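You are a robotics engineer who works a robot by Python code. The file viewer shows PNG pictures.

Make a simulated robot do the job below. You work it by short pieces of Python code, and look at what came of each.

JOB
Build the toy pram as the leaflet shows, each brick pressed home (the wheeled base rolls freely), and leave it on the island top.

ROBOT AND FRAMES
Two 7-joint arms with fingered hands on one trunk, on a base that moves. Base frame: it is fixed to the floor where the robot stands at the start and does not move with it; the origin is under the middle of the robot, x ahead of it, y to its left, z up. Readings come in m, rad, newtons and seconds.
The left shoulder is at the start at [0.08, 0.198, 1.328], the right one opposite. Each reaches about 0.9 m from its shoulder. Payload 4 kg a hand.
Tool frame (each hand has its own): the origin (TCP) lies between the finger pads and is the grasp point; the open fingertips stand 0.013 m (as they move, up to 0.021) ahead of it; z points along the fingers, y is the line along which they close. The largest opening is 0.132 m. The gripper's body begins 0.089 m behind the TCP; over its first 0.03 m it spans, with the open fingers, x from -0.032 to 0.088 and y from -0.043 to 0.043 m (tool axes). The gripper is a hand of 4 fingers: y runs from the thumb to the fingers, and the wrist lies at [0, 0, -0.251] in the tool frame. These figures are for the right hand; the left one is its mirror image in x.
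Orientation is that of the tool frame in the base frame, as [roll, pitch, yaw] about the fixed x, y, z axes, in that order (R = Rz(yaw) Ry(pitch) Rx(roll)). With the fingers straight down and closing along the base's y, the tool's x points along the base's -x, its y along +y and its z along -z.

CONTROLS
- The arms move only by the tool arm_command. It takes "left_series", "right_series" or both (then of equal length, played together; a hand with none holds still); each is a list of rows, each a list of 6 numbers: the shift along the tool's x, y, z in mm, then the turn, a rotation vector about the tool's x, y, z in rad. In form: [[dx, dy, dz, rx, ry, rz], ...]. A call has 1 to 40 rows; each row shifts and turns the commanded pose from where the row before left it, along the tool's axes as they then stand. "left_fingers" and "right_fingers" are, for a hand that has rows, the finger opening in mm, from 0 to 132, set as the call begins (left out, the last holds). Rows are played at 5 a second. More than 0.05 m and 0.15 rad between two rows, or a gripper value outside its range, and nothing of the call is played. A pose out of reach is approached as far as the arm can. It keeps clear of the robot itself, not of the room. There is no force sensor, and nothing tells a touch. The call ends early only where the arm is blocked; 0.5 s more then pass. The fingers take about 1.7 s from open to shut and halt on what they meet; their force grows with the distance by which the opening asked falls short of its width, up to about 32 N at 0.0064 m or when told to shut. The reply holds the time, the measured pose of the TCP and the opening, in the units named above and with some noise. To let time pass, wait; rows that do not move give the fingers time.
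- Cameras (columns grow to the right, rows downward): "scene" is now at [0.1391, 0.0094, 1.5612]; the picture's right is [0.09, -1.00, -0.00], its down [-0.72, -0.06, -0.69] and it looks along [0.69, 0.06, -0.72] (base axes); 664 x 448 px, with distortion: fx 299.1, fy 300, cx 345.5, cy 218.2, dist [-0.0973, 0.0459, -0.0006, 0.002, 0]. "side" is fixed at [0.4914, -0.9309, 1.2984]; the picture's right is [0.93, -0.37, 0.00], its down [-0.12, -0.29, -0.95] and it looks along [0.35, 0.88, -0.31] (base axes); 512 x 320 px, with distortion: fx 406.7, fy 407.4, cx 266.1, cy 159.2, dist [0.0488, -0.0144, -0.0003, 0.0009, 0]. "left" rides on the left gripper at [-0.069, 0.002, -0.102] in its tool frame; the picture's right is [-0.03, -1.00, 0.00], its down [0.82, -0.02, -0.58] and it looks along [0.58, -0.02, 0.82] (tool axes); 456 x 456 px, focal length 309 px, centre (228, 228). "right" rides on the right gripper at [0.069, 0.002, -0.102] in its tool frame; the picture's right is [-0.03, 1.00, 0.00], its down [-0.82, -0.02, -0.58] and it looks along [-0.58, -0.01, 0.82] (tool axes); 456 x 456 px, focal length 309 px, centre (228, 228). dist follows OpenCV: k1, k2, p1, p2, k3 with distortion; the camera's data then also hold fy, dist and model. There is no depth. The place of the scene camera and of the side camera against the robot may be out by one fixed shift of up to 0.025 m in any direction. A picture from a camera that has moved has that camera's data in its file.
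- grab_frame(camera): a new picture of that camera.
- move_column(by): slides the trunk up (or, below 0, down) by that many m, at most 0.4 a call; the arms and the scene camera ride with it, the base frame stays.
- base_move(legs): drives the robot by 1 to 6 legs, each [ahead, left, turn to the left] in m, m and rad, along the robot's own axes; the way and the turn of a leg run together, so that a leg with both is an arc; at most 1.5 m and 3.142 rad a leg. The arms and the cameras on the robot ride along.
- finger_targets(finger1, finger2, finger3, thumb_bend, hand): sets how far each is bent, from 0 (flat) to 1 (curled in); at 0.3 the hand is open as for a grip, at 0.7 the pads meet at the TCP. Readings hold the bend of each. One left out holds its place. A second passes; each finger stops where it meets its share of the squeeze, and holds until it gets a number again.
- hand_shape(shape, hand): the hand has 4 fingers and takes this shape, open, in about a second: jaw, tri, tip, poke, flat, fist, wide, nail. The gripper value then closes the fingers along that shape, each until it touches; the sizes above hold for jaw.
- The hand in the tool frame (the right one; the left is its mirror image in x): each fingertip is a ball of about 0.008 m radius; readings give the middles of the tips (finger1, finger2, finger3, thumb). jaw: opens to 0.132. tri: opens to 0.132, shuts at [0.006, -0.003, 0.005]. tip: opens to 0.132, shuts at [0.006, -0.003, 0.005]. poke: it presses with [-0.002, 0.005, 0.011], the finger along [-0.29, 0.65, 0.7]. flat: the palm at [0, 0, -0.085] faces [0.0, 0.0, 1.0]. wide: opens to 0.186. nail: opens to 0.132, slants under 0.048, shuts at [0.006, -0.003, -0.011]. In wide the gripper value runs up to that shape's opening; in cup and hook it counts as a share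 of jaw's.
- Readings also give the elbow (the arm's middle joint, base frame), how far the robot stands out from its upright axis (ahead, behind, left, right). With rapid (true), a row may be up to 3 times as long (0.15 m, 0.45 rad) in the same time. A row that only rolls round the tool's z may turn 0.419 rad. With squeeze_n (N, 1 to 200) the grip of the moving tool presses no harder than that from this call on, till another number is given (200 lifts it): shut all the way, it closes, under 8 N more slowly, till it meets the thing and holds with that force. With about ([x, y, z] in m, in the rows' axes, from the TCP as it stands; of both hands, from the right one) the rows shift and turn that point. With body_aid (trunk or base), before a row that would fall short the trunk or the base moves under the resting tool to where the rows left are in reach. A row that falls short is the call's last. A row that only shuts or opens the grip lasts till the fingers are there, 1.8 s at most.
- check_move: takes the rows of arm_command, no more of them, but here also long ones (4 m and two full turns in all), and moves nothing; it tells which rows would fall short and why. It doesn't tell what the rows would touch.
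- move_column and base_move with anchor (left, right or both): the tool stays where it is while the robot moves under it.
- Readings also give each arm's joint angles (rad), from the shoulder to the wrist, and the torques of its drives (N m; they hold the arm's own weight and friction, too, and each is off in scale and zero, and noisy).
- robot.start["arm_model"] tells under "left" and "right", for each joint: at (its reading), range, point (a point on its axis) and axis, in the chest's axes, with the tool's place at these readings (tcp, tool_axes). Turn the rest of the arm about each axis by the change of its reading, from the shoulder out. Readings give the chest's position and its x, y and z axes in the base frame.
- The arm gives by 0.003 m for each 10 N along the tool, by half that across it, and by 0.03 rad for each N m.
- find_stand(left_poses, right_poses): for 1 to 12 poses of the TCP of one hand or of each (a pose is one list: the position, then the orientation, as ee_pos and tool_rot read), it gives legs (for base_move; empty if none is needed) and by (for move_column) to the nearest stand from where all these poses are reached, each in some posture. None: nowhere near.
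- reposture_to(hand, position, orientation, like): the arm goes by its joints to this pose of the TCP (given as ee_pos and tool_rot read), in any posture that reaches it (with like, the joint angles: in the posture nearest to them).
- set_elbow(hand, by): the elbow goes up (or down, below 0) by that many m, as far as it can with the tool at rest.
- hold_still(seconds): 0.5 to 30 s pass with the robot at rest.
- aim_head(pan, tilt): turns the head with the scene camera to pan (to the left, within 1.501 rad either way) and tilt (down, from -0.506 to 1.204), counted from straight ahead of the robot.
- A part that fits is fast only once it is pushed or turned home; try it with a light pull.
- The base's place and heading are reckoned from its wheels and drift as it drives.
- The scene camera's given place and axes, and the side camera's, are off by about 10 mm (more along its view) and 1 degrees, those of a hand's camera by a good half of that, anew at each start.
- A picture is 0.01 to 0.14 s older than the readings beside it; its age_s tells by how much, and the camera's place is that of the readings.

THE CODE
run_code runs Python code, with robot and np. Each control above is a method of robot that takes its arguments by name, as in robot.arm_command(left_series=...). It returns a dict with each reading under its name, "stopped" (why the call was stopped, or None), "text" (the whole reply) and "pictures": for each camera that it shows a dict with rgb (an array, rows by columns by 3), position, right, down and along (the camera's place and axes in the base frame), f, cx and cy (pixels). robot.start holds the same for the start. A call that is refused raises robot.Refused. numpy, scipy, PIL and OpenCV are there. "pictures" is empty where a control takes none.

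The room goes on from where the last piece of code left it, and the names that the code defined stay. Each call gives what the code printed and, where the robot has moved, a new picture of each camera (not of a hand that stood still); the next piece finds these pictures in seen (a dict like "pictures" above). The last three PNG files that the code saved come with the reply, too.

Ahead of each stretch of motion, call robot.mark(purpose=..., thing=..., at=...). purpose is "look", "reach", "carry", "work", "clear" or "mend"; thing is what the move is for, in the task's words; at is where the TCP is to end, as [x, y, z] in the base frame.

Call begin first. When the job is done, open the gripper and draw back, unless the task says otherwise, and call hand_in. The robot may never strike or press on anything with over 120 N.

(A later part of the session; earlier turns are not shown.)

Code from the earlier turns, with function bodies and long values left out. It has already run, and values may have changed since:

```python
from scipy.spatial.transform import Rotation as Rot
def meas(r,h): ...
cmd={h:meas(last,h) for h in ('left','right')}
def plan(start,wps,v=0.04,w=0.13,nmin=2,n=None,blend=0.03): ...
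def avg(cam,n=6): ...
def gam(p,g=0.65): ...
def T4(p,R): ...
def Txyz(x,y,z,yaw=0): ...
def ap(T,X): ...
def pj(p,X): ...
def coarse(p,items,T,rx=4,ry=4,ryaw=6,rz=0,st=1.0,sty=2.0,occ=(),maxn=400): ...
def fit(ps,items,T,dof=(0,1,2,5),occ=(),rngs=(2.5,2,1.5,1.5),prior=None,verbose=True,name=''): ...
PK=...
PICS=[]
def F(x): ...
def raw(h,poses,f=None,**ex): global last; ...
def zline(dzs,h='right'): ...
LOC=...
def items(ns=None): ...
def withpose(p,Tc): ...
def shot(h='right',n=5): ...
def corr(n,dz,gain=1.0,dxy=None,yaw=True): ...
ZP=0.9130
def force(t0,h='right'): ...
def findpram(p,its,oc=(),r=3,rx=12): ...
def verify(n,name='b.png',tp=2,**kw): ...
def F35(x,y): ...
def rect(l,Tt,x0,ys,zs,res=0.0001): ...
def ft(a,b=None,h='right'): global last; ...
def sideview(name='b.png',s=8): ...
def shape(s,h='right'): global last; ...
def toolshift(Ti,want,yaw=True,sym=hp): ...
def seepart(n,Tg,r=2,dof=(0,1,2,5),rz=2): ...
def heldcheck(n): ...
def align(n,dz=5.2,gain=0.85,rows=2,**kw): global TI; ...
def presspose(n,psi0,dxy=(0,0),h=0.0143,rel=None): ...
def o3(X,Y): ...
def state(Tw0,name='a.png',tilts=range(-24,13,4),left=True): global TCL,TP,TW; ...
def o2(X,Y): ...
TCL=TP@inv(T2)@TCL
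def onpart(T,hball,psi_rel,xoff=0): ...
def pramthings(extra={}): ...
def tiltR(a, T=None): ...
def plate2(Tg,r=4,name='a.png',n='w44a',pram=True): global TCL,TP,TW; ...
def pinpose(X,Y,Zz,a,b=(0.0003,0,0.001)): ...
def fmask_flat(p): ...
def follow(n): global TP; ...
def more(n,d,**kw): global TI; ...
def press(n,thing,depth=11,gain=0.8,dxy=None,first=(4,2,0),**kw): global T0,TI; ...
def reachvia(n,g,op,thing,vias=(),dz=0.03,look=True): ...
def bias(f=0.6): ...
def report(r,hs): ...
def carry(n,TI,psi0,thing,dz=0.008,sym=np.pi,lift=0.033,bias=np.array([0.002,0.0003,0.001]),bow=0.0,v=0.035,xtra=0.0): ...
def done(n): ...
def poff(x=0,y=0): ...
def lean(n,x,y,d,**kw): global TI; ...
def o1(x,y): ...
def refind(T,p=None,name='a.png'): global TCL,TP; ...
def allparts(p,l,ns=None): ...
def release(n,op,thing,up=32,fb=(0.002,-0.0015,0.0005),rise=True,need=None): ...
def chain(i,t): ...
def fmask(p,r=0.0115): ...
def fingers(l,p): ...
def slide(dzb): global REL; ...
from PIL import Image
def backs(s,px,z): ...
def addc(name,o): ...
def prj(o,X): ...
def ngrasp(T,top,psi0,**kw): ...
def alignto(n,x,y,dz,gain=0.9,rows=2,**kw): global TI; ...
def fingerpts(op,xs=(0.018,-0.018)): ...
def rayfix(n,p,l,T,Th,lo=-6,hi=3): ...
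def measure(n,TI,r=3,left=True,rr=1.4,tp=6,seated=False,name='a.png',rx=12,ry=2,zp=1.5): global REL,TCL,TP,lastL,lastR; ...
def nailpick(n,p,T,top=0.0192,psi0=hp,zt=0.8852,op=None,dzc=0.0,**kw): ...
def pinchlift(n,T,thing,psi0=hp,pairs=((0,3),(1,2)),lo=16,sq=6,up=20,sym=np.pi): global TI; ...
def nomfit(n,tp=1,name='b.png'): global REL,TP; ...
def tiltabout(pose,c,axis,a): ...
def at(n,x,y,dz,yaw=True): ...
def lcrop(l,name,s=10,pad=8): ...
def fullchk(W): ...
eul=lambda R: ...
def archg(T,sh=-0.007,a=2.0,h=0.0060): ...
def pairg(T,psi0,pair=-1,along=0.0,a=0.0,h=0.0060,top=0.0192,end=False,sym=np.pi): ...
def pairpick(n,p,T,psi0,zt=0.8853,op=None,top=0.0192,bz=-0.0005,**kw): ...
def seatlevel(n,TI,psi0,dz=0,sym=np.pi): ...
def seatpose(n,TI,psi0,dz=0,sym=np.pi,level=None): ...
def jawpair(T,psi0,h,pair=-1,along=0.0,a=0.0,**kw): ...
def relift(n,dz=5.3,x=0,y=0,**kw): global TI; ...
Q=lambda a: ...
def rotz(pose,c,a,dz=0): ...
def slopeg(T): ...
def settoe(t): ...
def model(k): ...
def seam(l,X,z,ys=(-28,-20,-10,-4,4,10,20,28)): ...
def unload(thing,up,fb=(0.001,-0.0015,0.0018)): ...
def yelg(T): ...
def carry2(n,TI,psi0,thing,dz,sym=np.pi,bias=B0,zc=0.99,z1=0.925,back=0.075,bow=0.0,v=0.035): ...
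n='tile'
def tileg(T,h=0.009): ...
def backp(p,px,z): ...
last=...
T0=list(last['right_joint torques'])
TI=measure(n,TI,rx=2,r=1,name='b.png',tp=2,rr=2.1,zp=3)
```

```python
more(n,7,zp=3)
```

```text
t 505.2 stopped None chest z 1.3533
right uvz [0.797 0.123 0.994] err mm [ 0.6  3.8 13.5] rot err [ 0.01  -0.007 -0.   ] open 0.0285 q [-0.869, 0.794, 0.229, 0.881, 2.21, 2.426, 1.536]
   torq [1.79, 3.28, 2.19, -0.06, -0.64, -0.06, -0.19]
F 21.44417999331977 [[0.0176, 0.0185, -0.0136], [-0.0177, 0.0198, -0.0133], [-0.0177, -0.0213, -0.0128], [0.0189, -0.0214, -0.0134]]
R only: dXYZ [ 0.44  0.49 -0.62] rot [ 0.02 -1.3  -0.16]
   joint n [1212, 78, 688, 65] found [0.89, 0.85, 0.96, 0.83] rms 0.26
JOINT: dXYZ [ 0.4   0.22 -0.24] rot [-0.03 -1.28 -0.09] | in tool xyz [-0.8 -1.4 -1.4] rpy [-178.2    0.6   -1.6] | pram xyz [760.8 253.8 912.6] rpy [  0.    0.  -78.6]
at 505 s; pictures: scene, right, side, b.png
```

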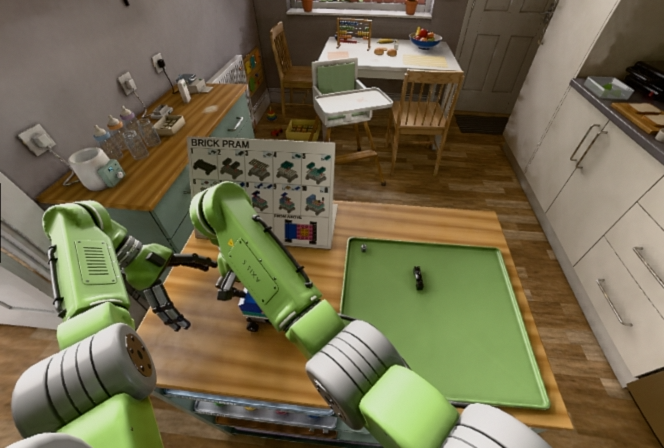

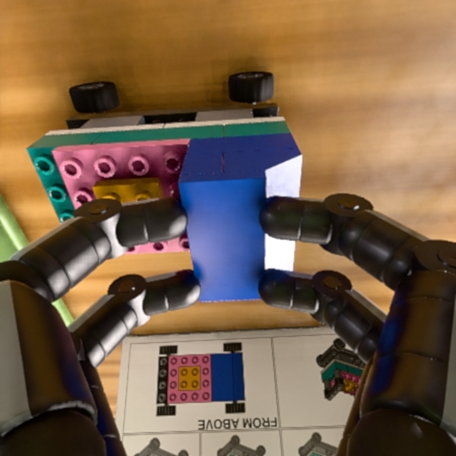

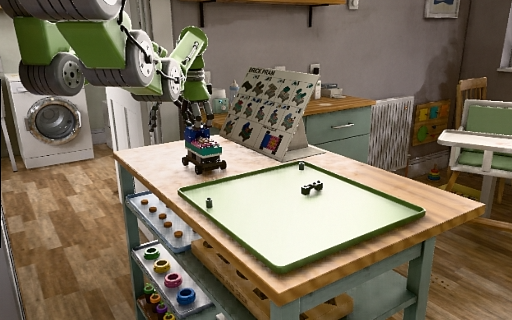

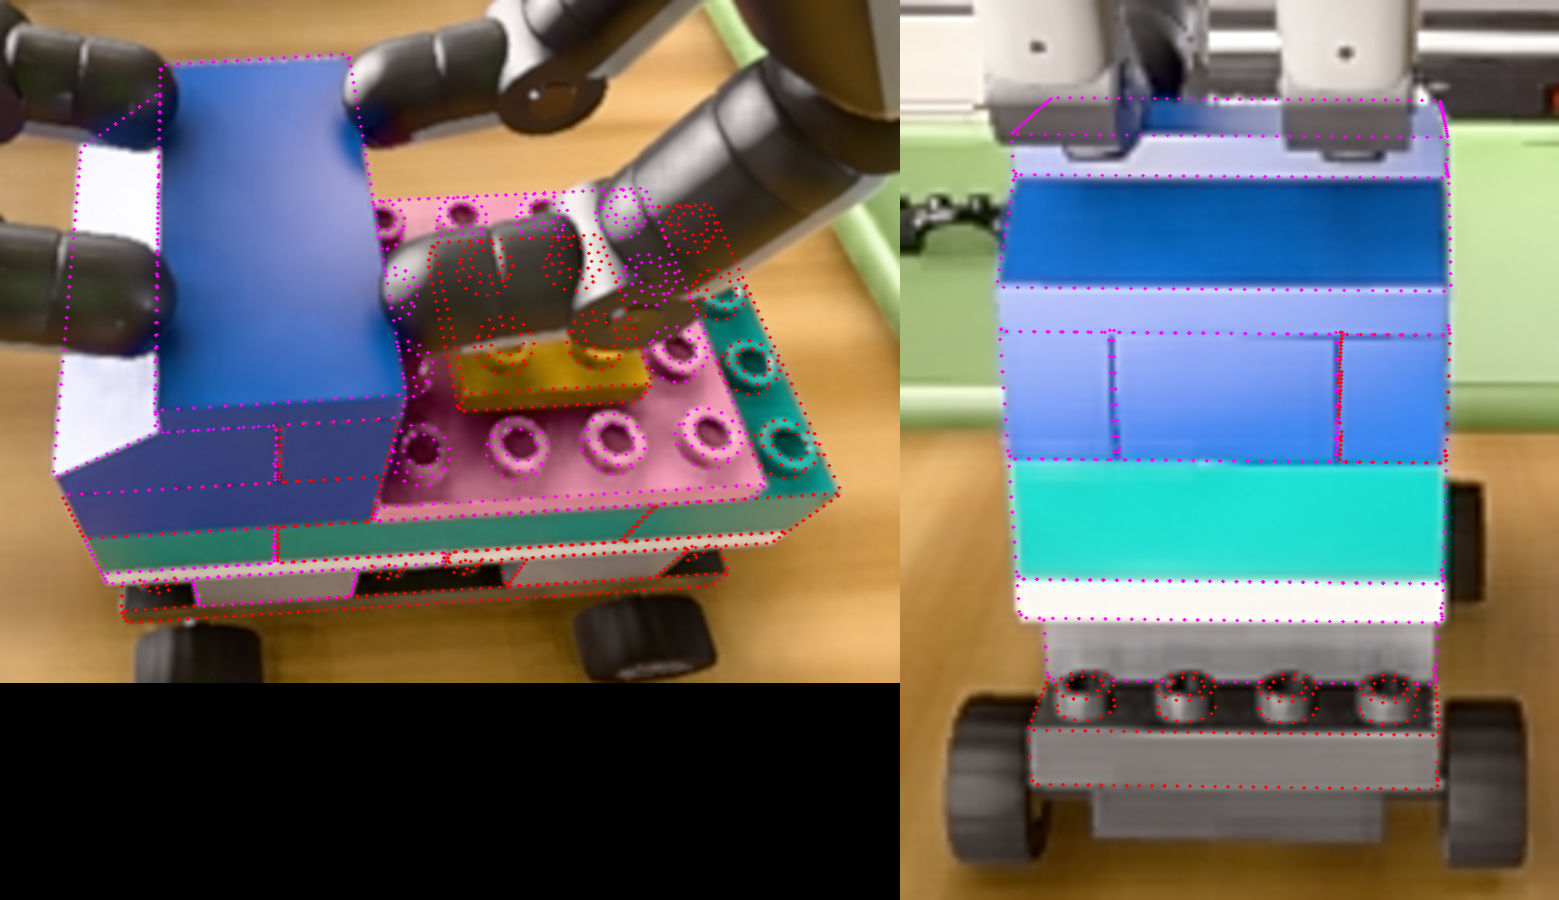

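```python
unload('blue 2x4 tile',30,fb=(0.0005,-0.002,0.001))
raw('right',zline([0.3,0.6,1.0]),f=44);tp_=np.array(last['right_fingertips'])*1000;print(tp_)
if np.abs(tp_[:,1]).min()>24:
    raw('right',plan(cmd['right'],zline([28]),v=0.014))
    verify(n,rx=6,tp=1)
```

```text
t 506.3 stopped None chest z 1.3531
right uvz [0.797 0.123 0.995] err mm [-0.7  1.9 -0.1] rot err [-0.003 -0.003 -0.001] open 0.0269 q [-0.869, 0.799, 0.237, 0.867, 2.192, 2.45, 1.518]
   torq [1.46, 11.4, 14.35, 4.77, -0.77, -0.35, -0.11]
t 508.3 stopped None chest z 1.353
right uvz [0.797 0.123 0.998] err mm [0.  2.5 2. ] rot err [ 0.002 -0.003  0.004] open 0.0442 q [-0.867, 0.796, 0.243, 0.874, 2.194, 2.452, 1.513]
   torq [2.31, 10.49, 12.54, 3.66, -1.27, -0.68, 0.05]
[[ 18.2  30.9 -10.9]
 [-17.9  32.1 -11. ]
 [-17.9 -29.7 -11.4]
 [ 20.3 -30.7 -11. ]]
t 509.6 stopped None chest z 1.354
right uvz [0.798 0.122 1.021] err mm [ 1.3  1.8 -3.1] rot err [-0.006  0.    -0.   ] open 0.0432 q [-0.869, 0.798, 0.312, 0.845, 2.107, 2.559, 1.433]
   torq [0.58, 14.05, 16.84, 5.37, -0.2, 0.28, -0.1]
R only: dXYZ [-0.    0.14 -0.36] rot [-0.01 -0.02 -2.61]
   joint n [1476, 110, 1307, 125] found [0.55, 0.39, 0.28, 0.5] rms 0.21
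JOINT: dXYZ [-0.02  0.7  -2.06] rot [-0.25 -0.   -2.38] | in tool xyz [-3.8  6.7 27. ] rpy [179.7   0.2   3.5] | pram xyz [762.2 261.3 912.9] rpy [  0.    0.  -81.4]
at 510 s; pictures: scene, right, side, b.png
```

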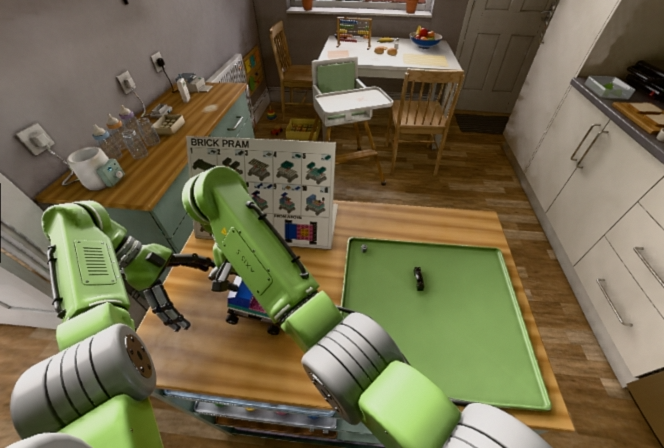

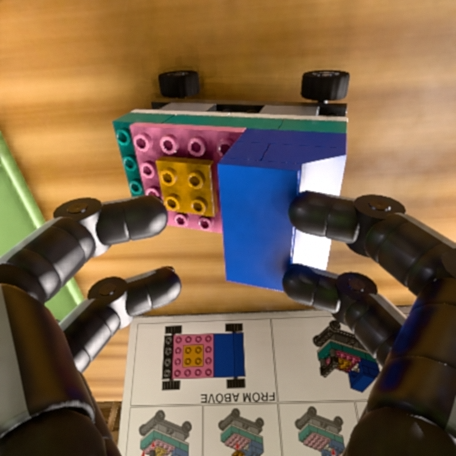

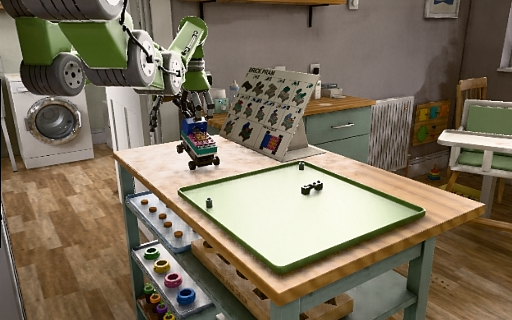

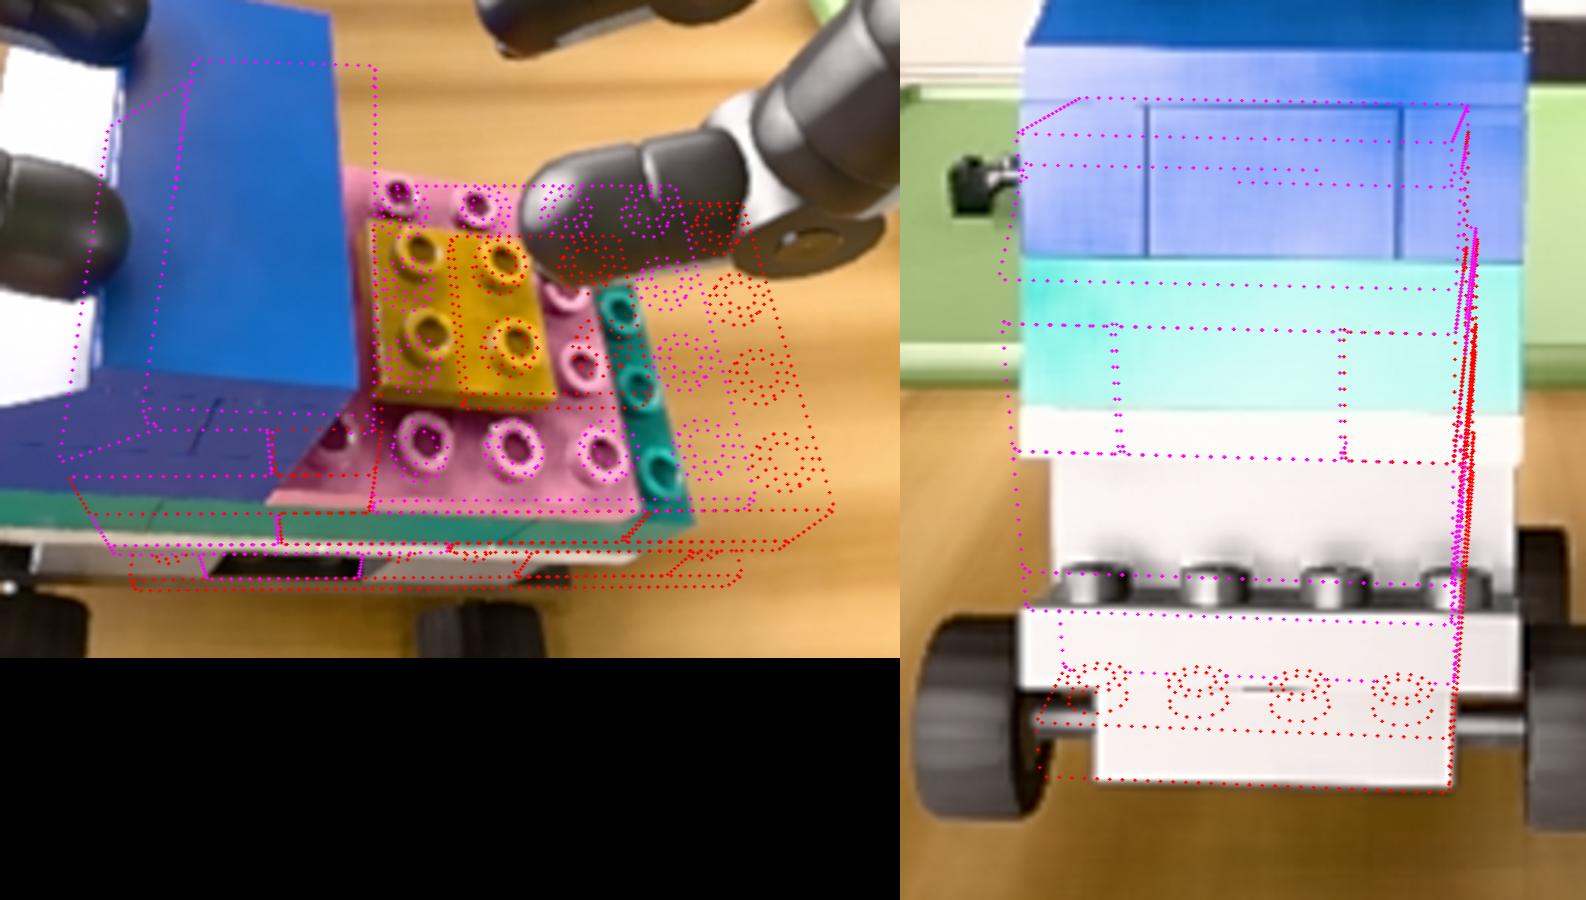

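```python
p=shot();fmask(p);l=withpose(avg('left'),TCL);fingers(l,p)
its=items()+[(PK['tile'],LOC['tile'])]
T00=Txyz(0.7608,0.2538,ZP,np.radians(-78.6))
def tiltp(T,a,dx):  # about +X axle
    c=np.array([0.050,0,-0.0148]);M=T4(c,Rot.from_euler('y',a,degrees=True).as_matrix())@T4(-c,np.eye(3))
    return T@Txyz(dx*1e-3,0,0)@M
res=[]
for a in (6,8,10,12,14,16):
    T=coarse(p,its,tiltp(T00,a,-22),14,4,3,0,1.0,1.5,(),maxn=300)
    T=fit(p,its,T,dof=range(6),name=str(a));res.append(T)
print(last['right_fingertips'],last['right_opening'])
Image.fromarray(np.clip(gam(l,0.8),0,255).astype(np.uint8)).resize((1368,1368),Image.BICUBIC).save('l.png') if isinstance(gam(l,0.8),np.ndarray) else None
Image.fromarray(np.clip(p['rgb'],0,255).astype(np.uint8)).resize((1368,1368),Image.BICUBIC).save('r.png')
```

```text
6 xyz [756.2 285.6 920.4] rpy [ -1.1   9.5 -81.5] n 1593 rms 0.47 found 0.68
8 xyz [756.  286.4 921. ] rpy [ -1.   10.4 -81.2] n 1562 rms 0.48 found 0.71
10 xyz [755.2 288.5 923.7] rpy [ -0.6  12.4 -80.7] n 1560 rms 0.48 found 0.71
12 xyz [755.  286.1 925.7] rpy [ -0.5  12.9 -80.5] n 1533 rms 0.48 found 0.72
14 xyz [757.5 271.3 922.2] rpy [ -0.4  13.2 -80.4] n 1703 rms 0.42 found 0.59
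16 xyz [756.4 272.7 926.6] rpy [  0.2  15.1 -79.8] n 1665 rms 0.40 found 0.58
[[0.0181, 0.0294, -0.01], [-0.019, 0.0298, -0.0097], [-0.0179, -0.0297, -0.0114], [0.0203, -0.0307, -0.011]] 0.0432
at 510 s; pictures: l.png, r.png
```

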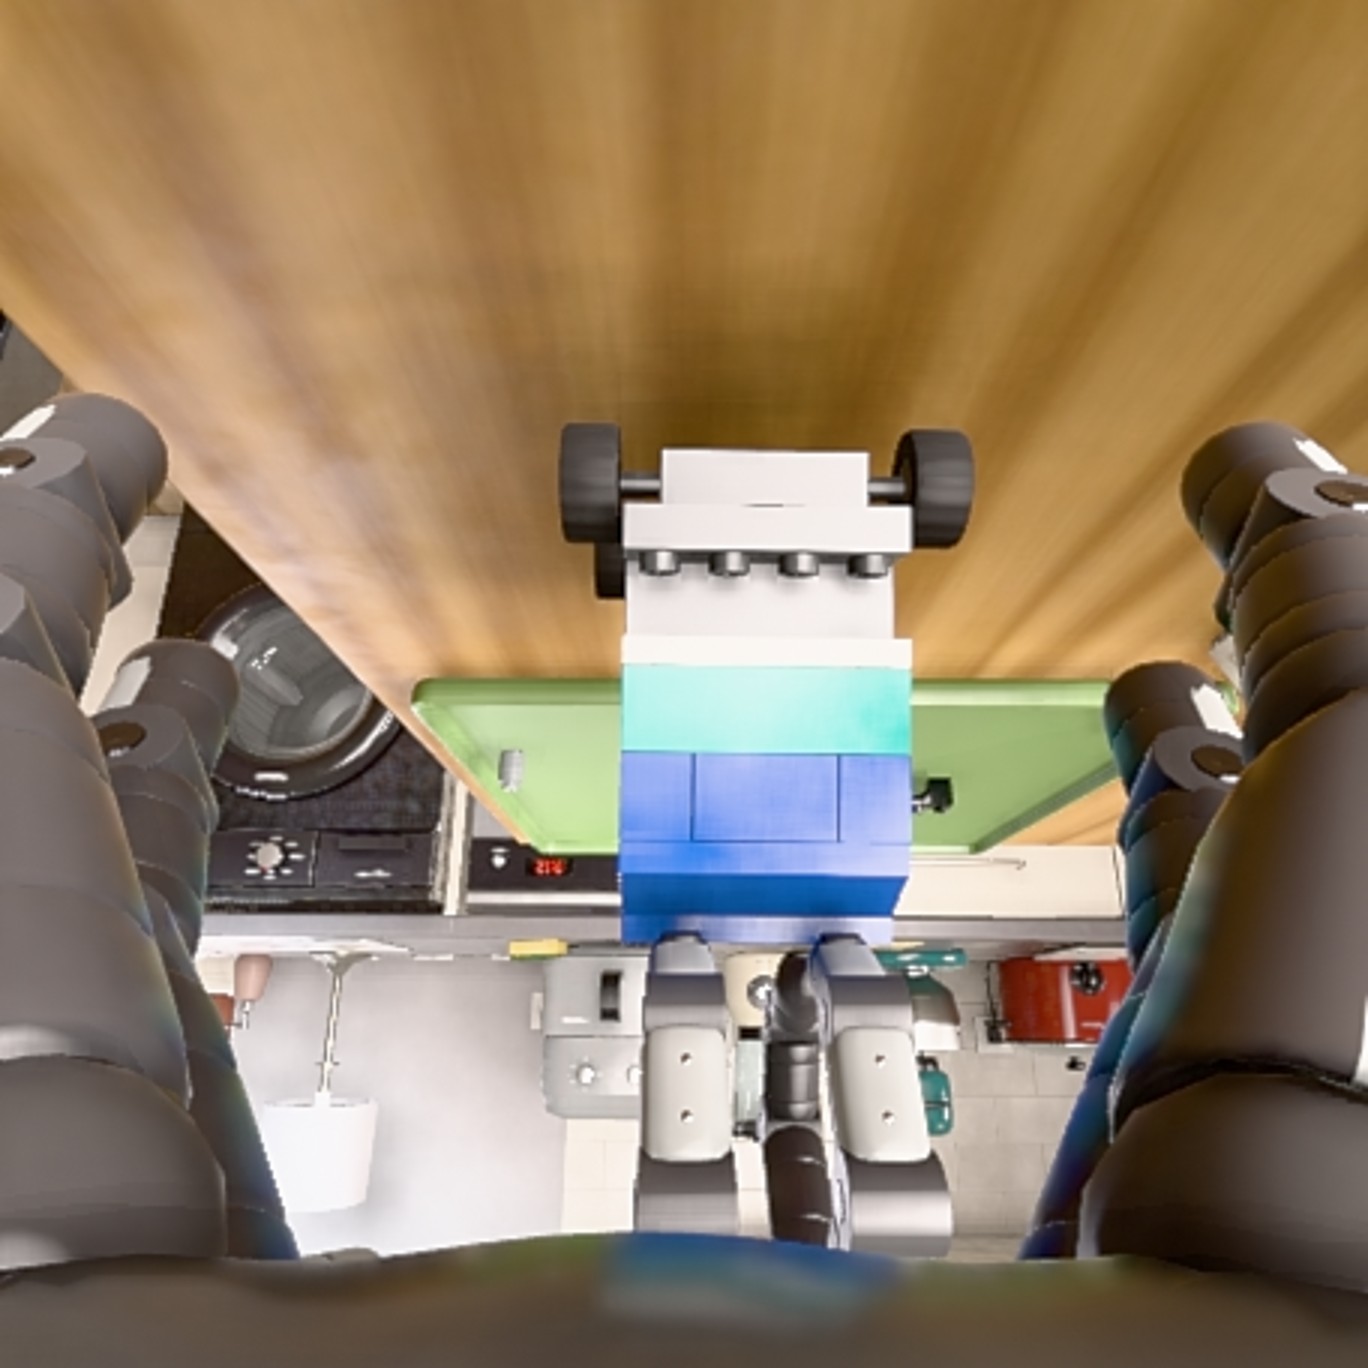

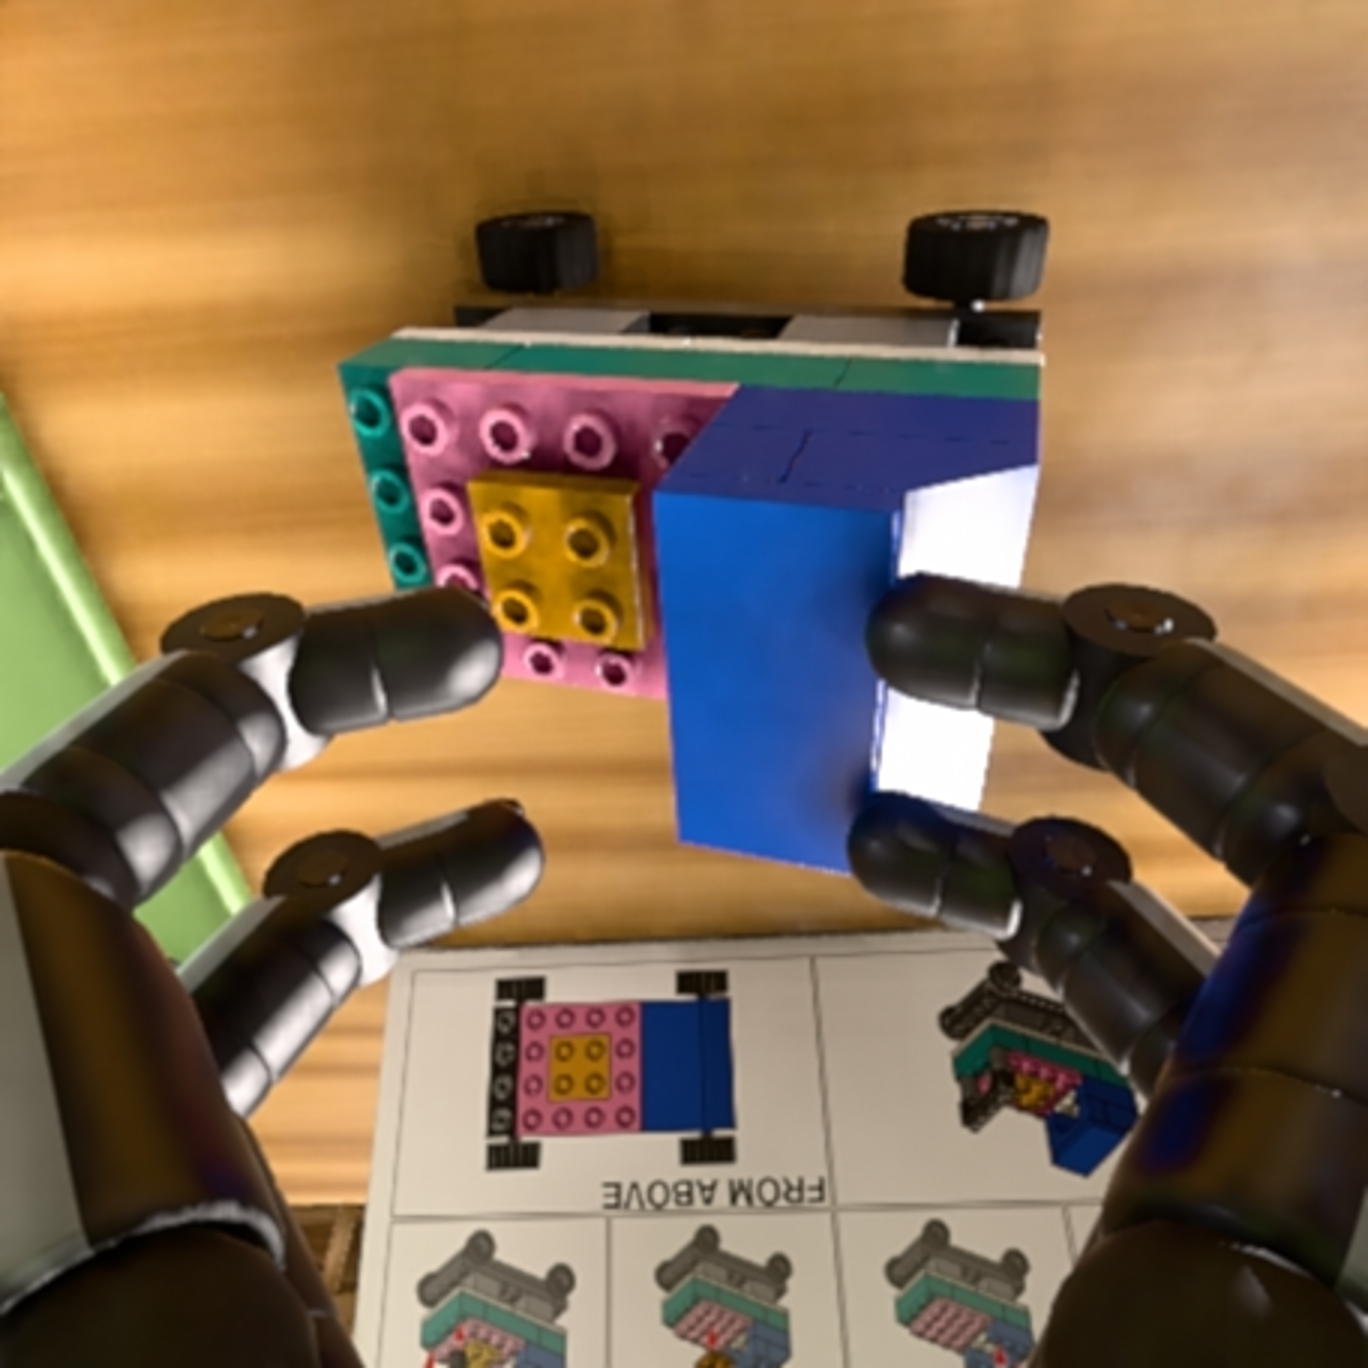

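```python
rows_=[]
for q in PICS:
    if q.get('hand')=='right' and 'tips' in q:
        t=np.array(q['tips'])*1000
        rows_.append((round((t[0,1]-t[3,1])/2,1),round((t[0,2]+t[3,2])/2,1),round(q['t'])))
seen_=set()
for r in sorted(rows_):
    if r[0]>24 and (round(r[0]),round(r[1])) not in seen_: print(r);seen_.add((round(r[0]),round(r[1])))
print(last.keys())
print(last['right_finger bends'] if 'right_finger bends' in last else '')
T=tiltp(T00,13,-22)
best=None
for a in (11,13,15):
  for dx in (-34,-30,-26):
    T=coarse(p,its,tiltp(T00@Txyz(0,-0.002,0,np.radians(-2)),a,dx),3,3,1.5,0,1.0,1.5,(),maxn=300)
    T=fit(p,its,T,dof=range(6),name='%d %d'%(a,dx))
```

```text
(np.float64(25.0), np.float64(5.0), 73)
(np.float64(25.1), np.float64(-10.5), 306)
(np.float64(25.8), np.float64(5.1), 104)
(np.float64(25.9), np.float64(-10.9), 491)
(np.float64(26.2), np.float64(-9.9), 490)
(np.float64(28.0), np.float64(5.0), 253)
(np.float64(28.6), np.float64(5.2), 54)
(np.float64(29.0), np.float64(3.4), 72)
(np.float64(29.8), np.float64(4.8), 205)
(np.float64(30.0), np.float64(-10.5), 510)
(np.float64(30.8), np.float64(5.4), 59)
(np.float64(31.4), np.float64(5.6), 45)
(np.float64(32.0), np.float64(5.1), 32)
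(np.float64(33.2), np.float64(5.4), 100)
(np.float64(34.7), np.float64(4.8), 77)
(np.float64(36.0), np.float64(4.5), 447)
(np.float64(36.1), np.float64(4.8), 434)
(np.float64(36.7), np.float64(4.6), 157)
(np.float64(37.2), np.float64(5.9), 227)
(np.float64(38.6), np.float64(4.9), 264)
(np.float64(41.2), np.float64(5.0), 74)
(np.float64(42.4), np.float64(4.7), 80)
(np.float64(42.6), np.float64(5.2), 70)
(np.float64(45.8), np.float64(5.0), 216)
(np.float64(46.6), np.float64(5.8), 433)
(np.float64(46.7), np.float64(5.4), 239)
(np.float64(47.6), np.float64(4.9), 431)
(np.float64(48.2), np.float64(5.8), 235)
(np.float64(48.6), np.float64(5.0), 28)
(np.float64(48.6), np.float64(5.8), 261)
(np.float64(50.0), np.float64(5.8), 17)
(np.float64(50.3), np.float64(4.8), 148)
(np.float64(51.9), np.float64(5.2), 168)
(np.float64(58.2), np.float64(5.1), 144)
(np.float64(63.8), np.float64(5.1), 108)
(np.float64(71.7), np.float64(6.2), 120)
(np.float64(72.4), np.float64(-2.8), 243)
(np.float64(73.8), np.float64(4.8), 13)
(np.float64(73.8), np.float64(6.4), 280)
dict_keys(['stopped', 'text', 'time_s', 'left_ee_pos', 'left_tool_rot', 'left_opening', 'left_shape', 'left_bend', 'left_fingertips', 'left_joint angles', 'left_joint torques', 'left_elbow', 'right_ee_pos', 'right_tool_rot', 'right_opening', 'right_shape', 'right_bend', 'right_fingertips', 'right_joint angles', 'right_joint torques', 'right_elbow', "right joints allow a turn about the tool's z of", 'trunk travel left (down, up)', 'robot x, y, heading', 'stands out', 'chest position', 'chest axes', 'head pan, tilt', 'pictures'])

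11 -34 xyz [755.  289.5 923.8] rpy [ -0.6  13.5 -80.3] n 1558 rms 0.48 found 0.73
11 -30 xyz [756.2 282.2 922.2] rpy [ -0.8  10.5 -81.2] n 1532 rms 0.43 found 0.67
11 -26 xyz [757.9 273.6 919.1] rpy [ -0.7  12.6 -80.6] n 1557 rms 0.38 found 0.62
13 -34 xyz [755.1 286.2 924.9] rpy [ -0.5  12.9 -80.5] n 1544 rms 0.49 found 0.72
13 -30 xyz [756.  281.8 923.4] rpy [ -0.5  12.7 -80.6] n 1527 rms 0.43 found 0.68
13 -26 xyz [757.8 273.5 919.4] rpy [ -0.7  12.7 -80.6] n 1551 rms 0.38 found 0.60
15 -34 xyz [757.  277.6 921.3] rpy [ -0.5  14.5 -80.1] n 1594 rms 0.36 found 0.60
15 -30 xyz [757.2 276.7 920.7] rpy [ -0.4  15.7 -79.7] n 1693 rms 0.35 found 0.60
15 -26 xyz [756.8 273.2 924.6] rpy [  0.1  15.1 -79.8] n 1673 rms 0.40 found 0.58
at 510 s; pictures: none, as the robot has not moved
```

```python
p0,R0=cmd['right'];print(p0,meas(last,'right')[0])
robot.mark(purpose='mend',thing='pram (caught on the fingernails)',at=F(p0+[0,0,-0.025]))
Tfree=list(last['right_joint torques'])
raw('right',zline([-3,-7,-11,-15,-18.5,-21.5,-23.5,-25]));print('F',force(Tfree),last['right_fingertips'])
TP=Txyz(0.759,0.264,ZP,np.radians(-80))
verify(n,rx=12,r=4,tp=1)
```

```text
[0.754 0.284 1.024] [0.755 0.286 1.021]
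t 511.8 stopped None chest z 1.354
right uvz [0.797 0.121 0.998] err mm [-0.2 -0.1 -1.3] rot err [-0.006  0.    -0.   ] open 0.043 q [-0.869, 0.792, 0.25, 0.871, 2.175, 2.473, 1.501]
   torq [0.95, 13.75, 16.13, 5.04, -0.16, 0.35, -0.14]
F 0.9375249625746785 [[0.0183, 0.0295, -0.0116], [-0.0185, 0.0303, -0.0105], [-0.0179, -0.0297, -0.0114], [0.0203, -0.0307, -0.011]]
R only: dXYZ [ 0.3   0.45 -0.78] rot [ 0.46 -0.06  0.03]
   joint n [1372, 100, 677, 49] found [0.91, 0.92, 0.97, 1.0] rms 0.25
JOINT: dXYZ [ 0.3   0.18 -0.51] rot [ 0.25 -0.02  0.14] | in tool xyz [-0.5  9.9  2.5] rpy [179.7  -0.3  -1.5] | pram xyz [758.8 262.7 912.6] rpy [  0.    0.  -78.9]
at 512 s; pictures: scene, right, side, b.png
```

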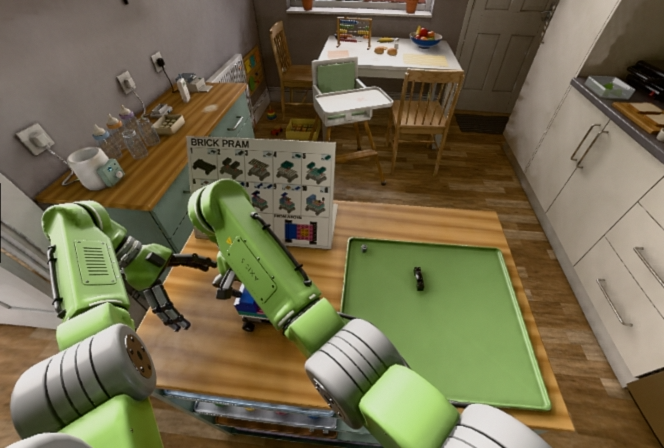

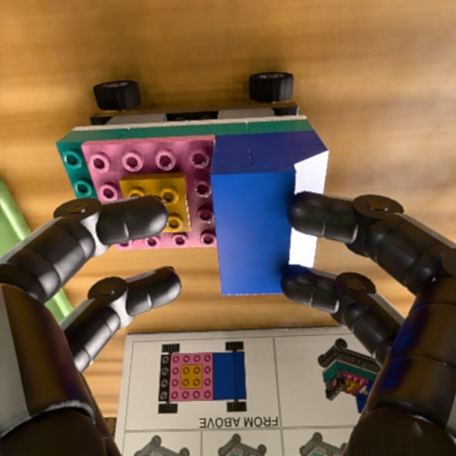

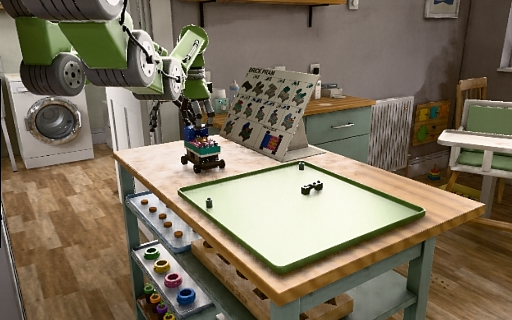

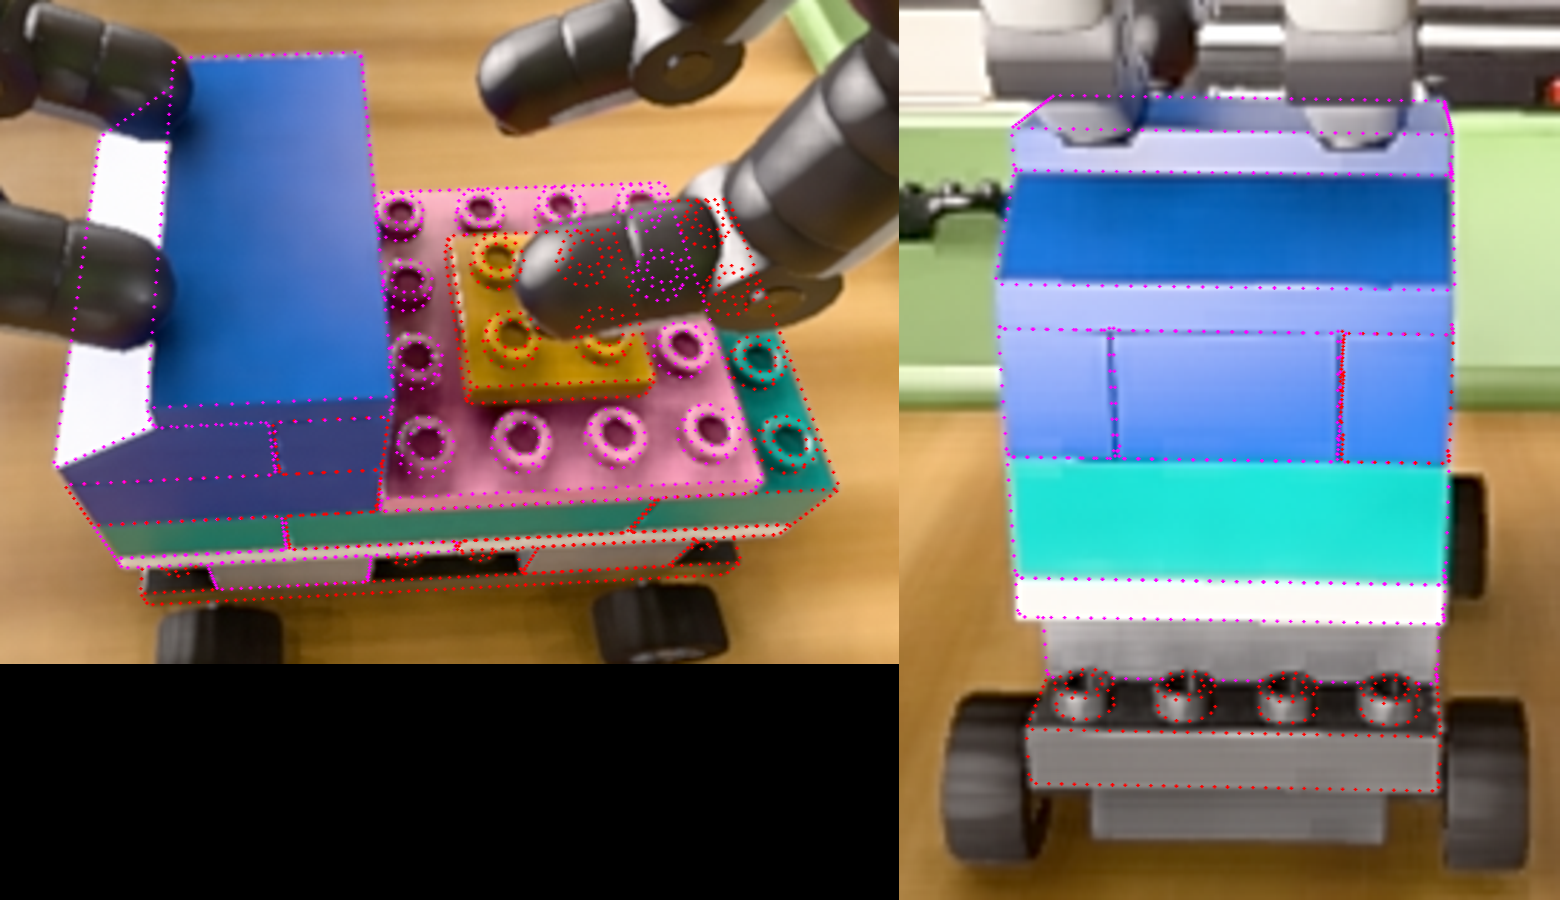

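```python
p0,R0=cmd['right'];X_=TP[:3,0]
robot.mark(purpose='mend',thing='pram (caught on the fingernails)',at=F(p0+X_*0.004+[0,0,0.002]))
raw('right',[(p0+X_*0.002+[0,0,0.0008],R0),(p0+X_*0.004+[0,0,0.002],R0)],f=52);print('F',force(Tfree),last['right_fingertips'],last['right_bend'])
verify(n,rx=12,r=4,tp=1)
```

```text
t 512.6 stopped None chest z 1.354
right uvz [0.796 0.119 1.001] err mm [-1.4  1.7 -0.4] rot err [-0.001 -0.    -0.002] open 0.0521 q [-0.866, 0.775, 0.271, 0.883, 2.159, 2.496, 1.484]
   torq [0.22, 11.31, 14.03, 4.41, -0.03, 0.52, -0.13]
F 4.964854775851782 [[0.0181, 0.0357, -0.0068], [-0.0179, 0.0334, -0.0081], [-0.0171, -0.0334, -0.0079], [0.0193, -0.0343, -0.0078]] [0.55, 0.57, 0.57, 0.4]
R only: dXYZ [ 0.5   0.29 -0.59] rot [ 0.08 -1.53  0.02]
   joint n [1443, 125, 682, 63] found [0.92, 0.94, 0.98, 1.0] rms 0.26
JOINT: dXYZ [ 0.44  0.24 -0.54] rot [ 0.05 -1.05  0.06] | in tool xyz [-0.6 15.3  5.4] rpy [-179.    -0.1   -1.5] | pram xyz [757.4 266.  912.7] rpy [  0.    0.  -78.9]
at 513 s; pictures: scene, right, side, b.png
```

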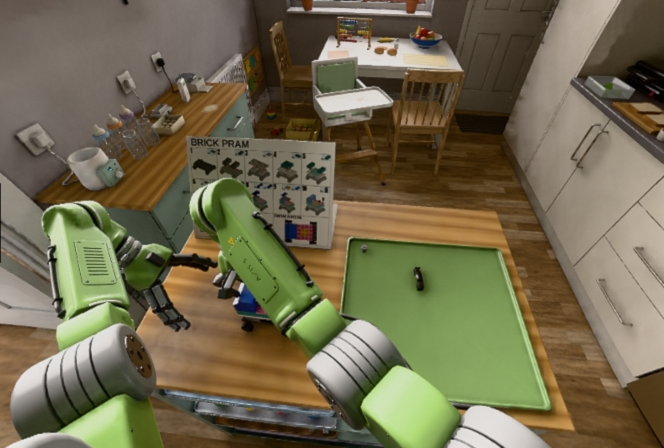

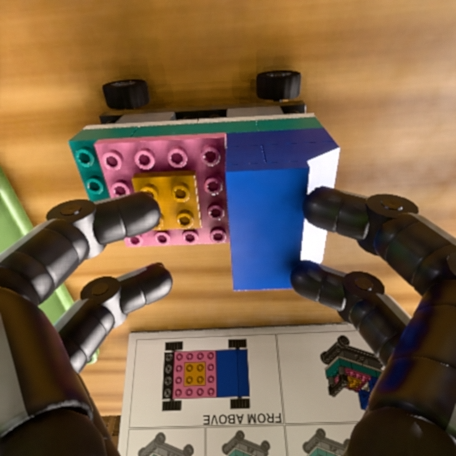

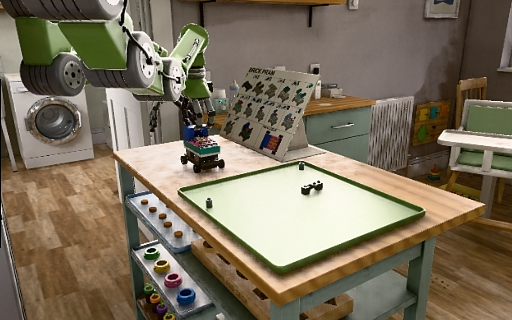

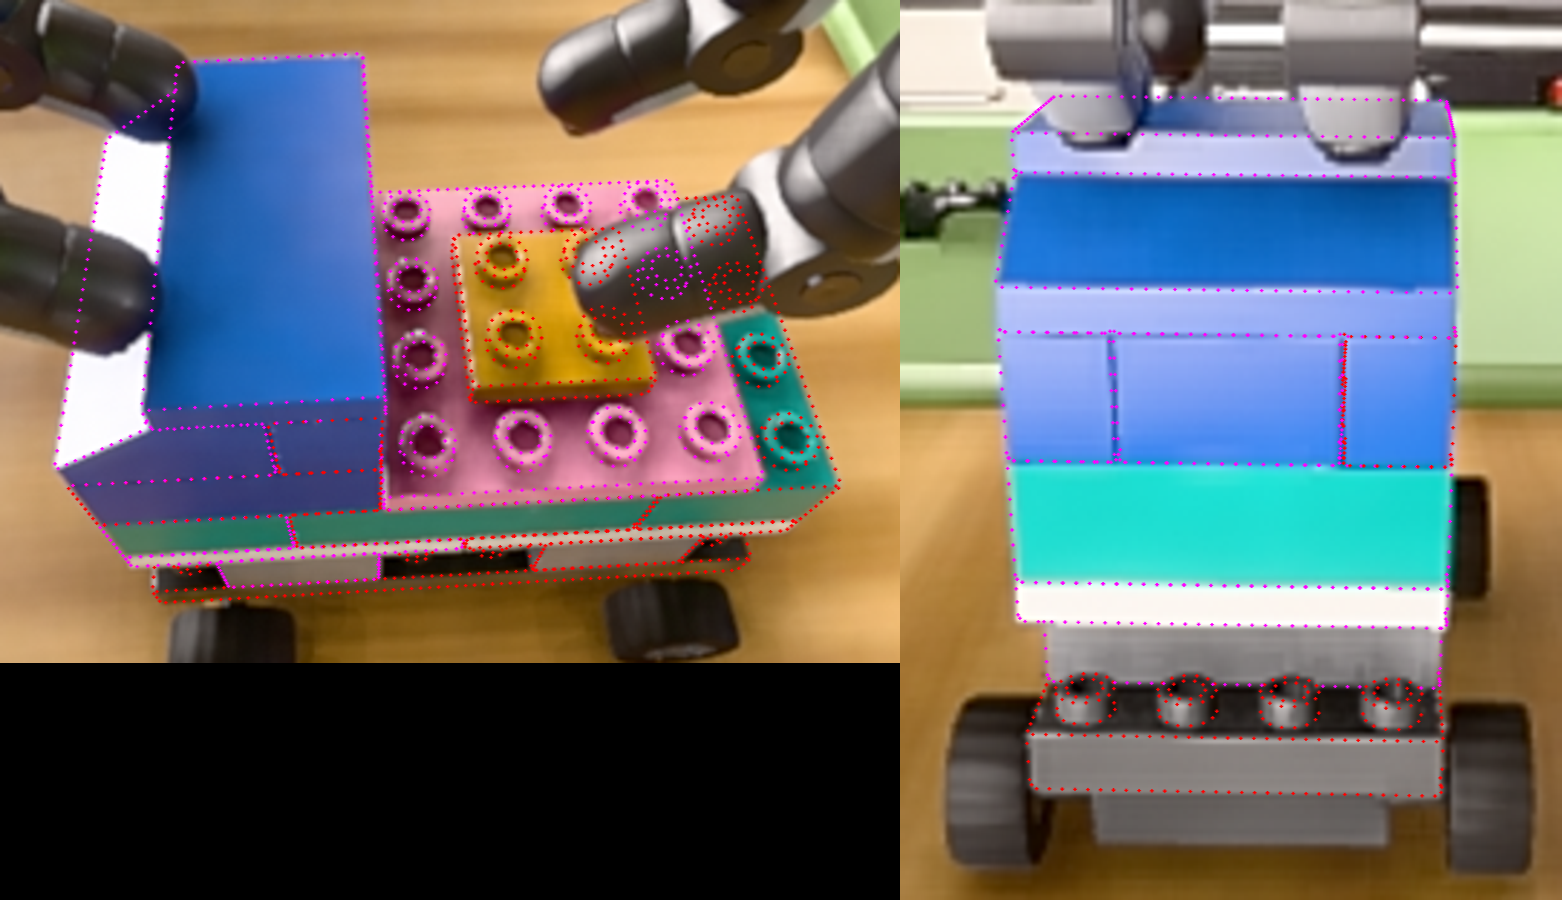

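```python
p0,R0=cmd['right'];X_=TP[:3,0]
raw('right',[(p0+X_*0.003+[0,0,0.004],R0),(p0+X_*0.005+[0,0,0.0075],R0)],f=61);print('F',force(Tfree),last['right_fingertips'],last['right_bend'])
verify(n,rx=12,r=4,tp=1)
```

```text
t 513.6 stopped None chest z 1.348
right uvz [0.796 0.113 1.011] err mm [-1.   1.2  2. ] rot err [ 0.006 -0.002 -0.   ] open 0.0625 q [-0.859, 0.754, 0.312, 0.909, 2.091, 2.585, 1.405]
   torq [-0.14, 11.35, 12.87, 3.69, -0.16, 0.66, -0.16]
F 6.140886193599979 [[0.0175, 0.0412, 0.0003], [-0.0186, 0.0427, 0.0011], [-0.0177, -0.0378, -0.0024], [0.0199, -0.038, -0.0023]] [0.51, 0.5, 0.53, 0.4]
R only: dXYZ [ 0.21  0.52 -1.04] rot [ 0.41  0.16 -0.02]
   joint n [1702, 130, 679, 67] found [0.88, 0.96, 0.97, 1.0] rms 0.26
JOINT: dXYZ [ 0.22  0.27 -0.55] rot [0.34 0.06 0.01] | in tool xyz [-1.7 19.1 13.1] rpy [-179.7   -0.2   -1.3] | pram xyz [759.2 264.5 915. ] rpy [  0.   0. -79.]
at 514 s; pictures: scene, right, side, b.png
```

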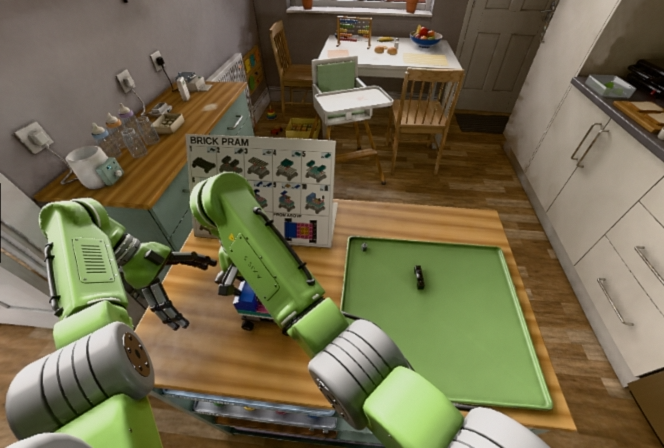

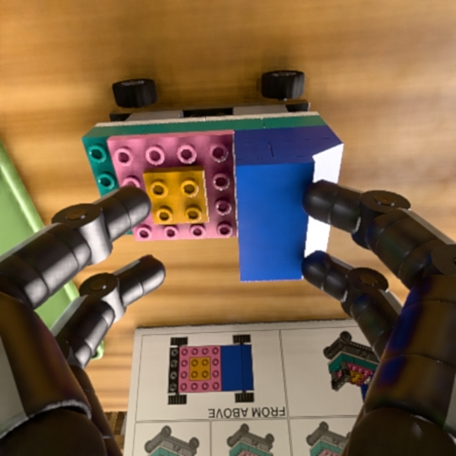

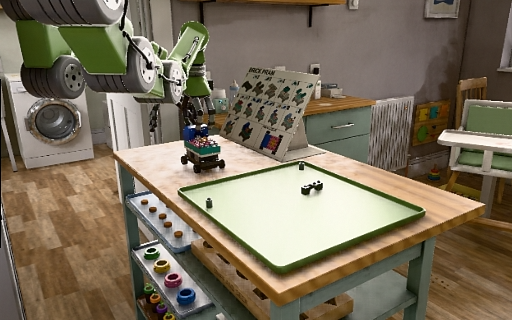

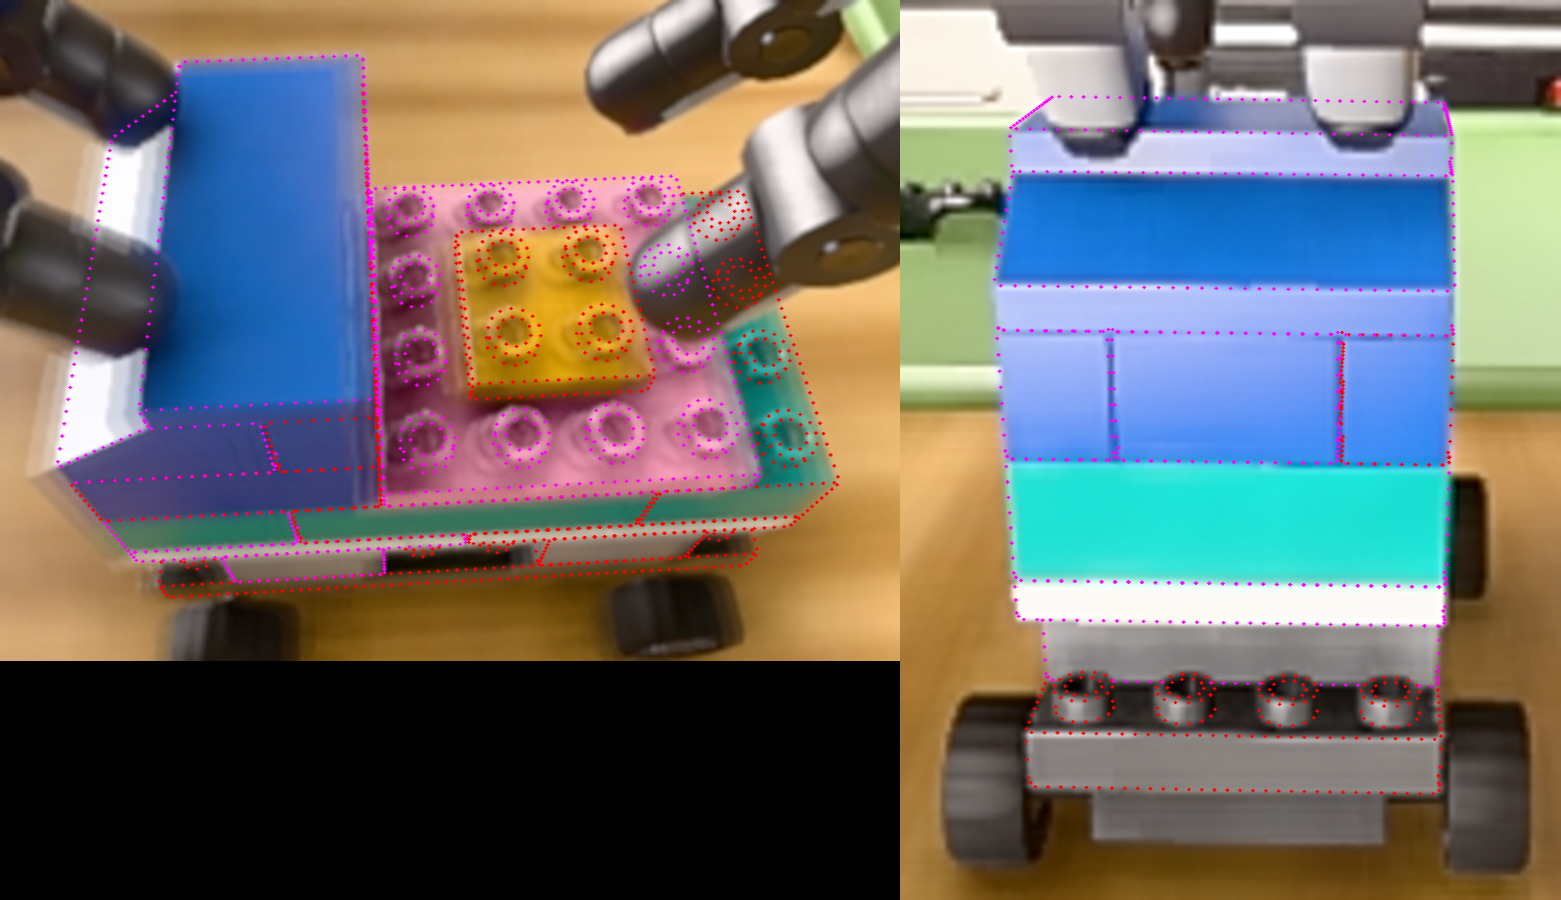

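```python
verify(n,rx=12,r=4,tp=1);print(last['time_s'],last['right_fingertips'],meas(last,'right')[0]-cmd['right'][0],force(Tfree))
q=pj(lastL,ap(TP,np.array([[-0.048,-0.034,0.075],[-0.048,0.034,0.11]])));a=q.min(0).astype(int)-3;b=q.max(0).astype(int)+3
Image.fromarray(np.clip(lastL['rgb'][a[1]:b[1],a[0]:b[0]][::-1,::-1],0,255).astype(np.uint8)).resize(((b[0]-a[0])*12,(b[1]-a[1])*12),Image.BICUBIC).save('l.png')
```

```text
R only: dXYZ [ 0.8  -0.74  0.77] rot [-0.4   0.31  0.81]
   joint n [1548, 141, 678, 64] found [0.91, 0.94, 0.97, 1.0] rms 0.27
JOINT: dXYZ [ 0.74  0.22 -0.57] rot [0.2  0.1  0.82] | in tool xyz [-1.7 18.8 12.8] rpy [-179.8   -0.    -2.1] | pram xyz [759.2 264.7 915.4] rpy [  0.   0. -79.]
513.6 [[0.0175, 0.0412, 0.0003], [-0.0186, 0.0427, 0.0011], [-0.0177, -0.0378, -0.0024], [0.0199, -0.038, -0.0023]] [-0.001  0.001  0.002] 6.140886193599979
at 514 s; pictures: b.png, l.png
```

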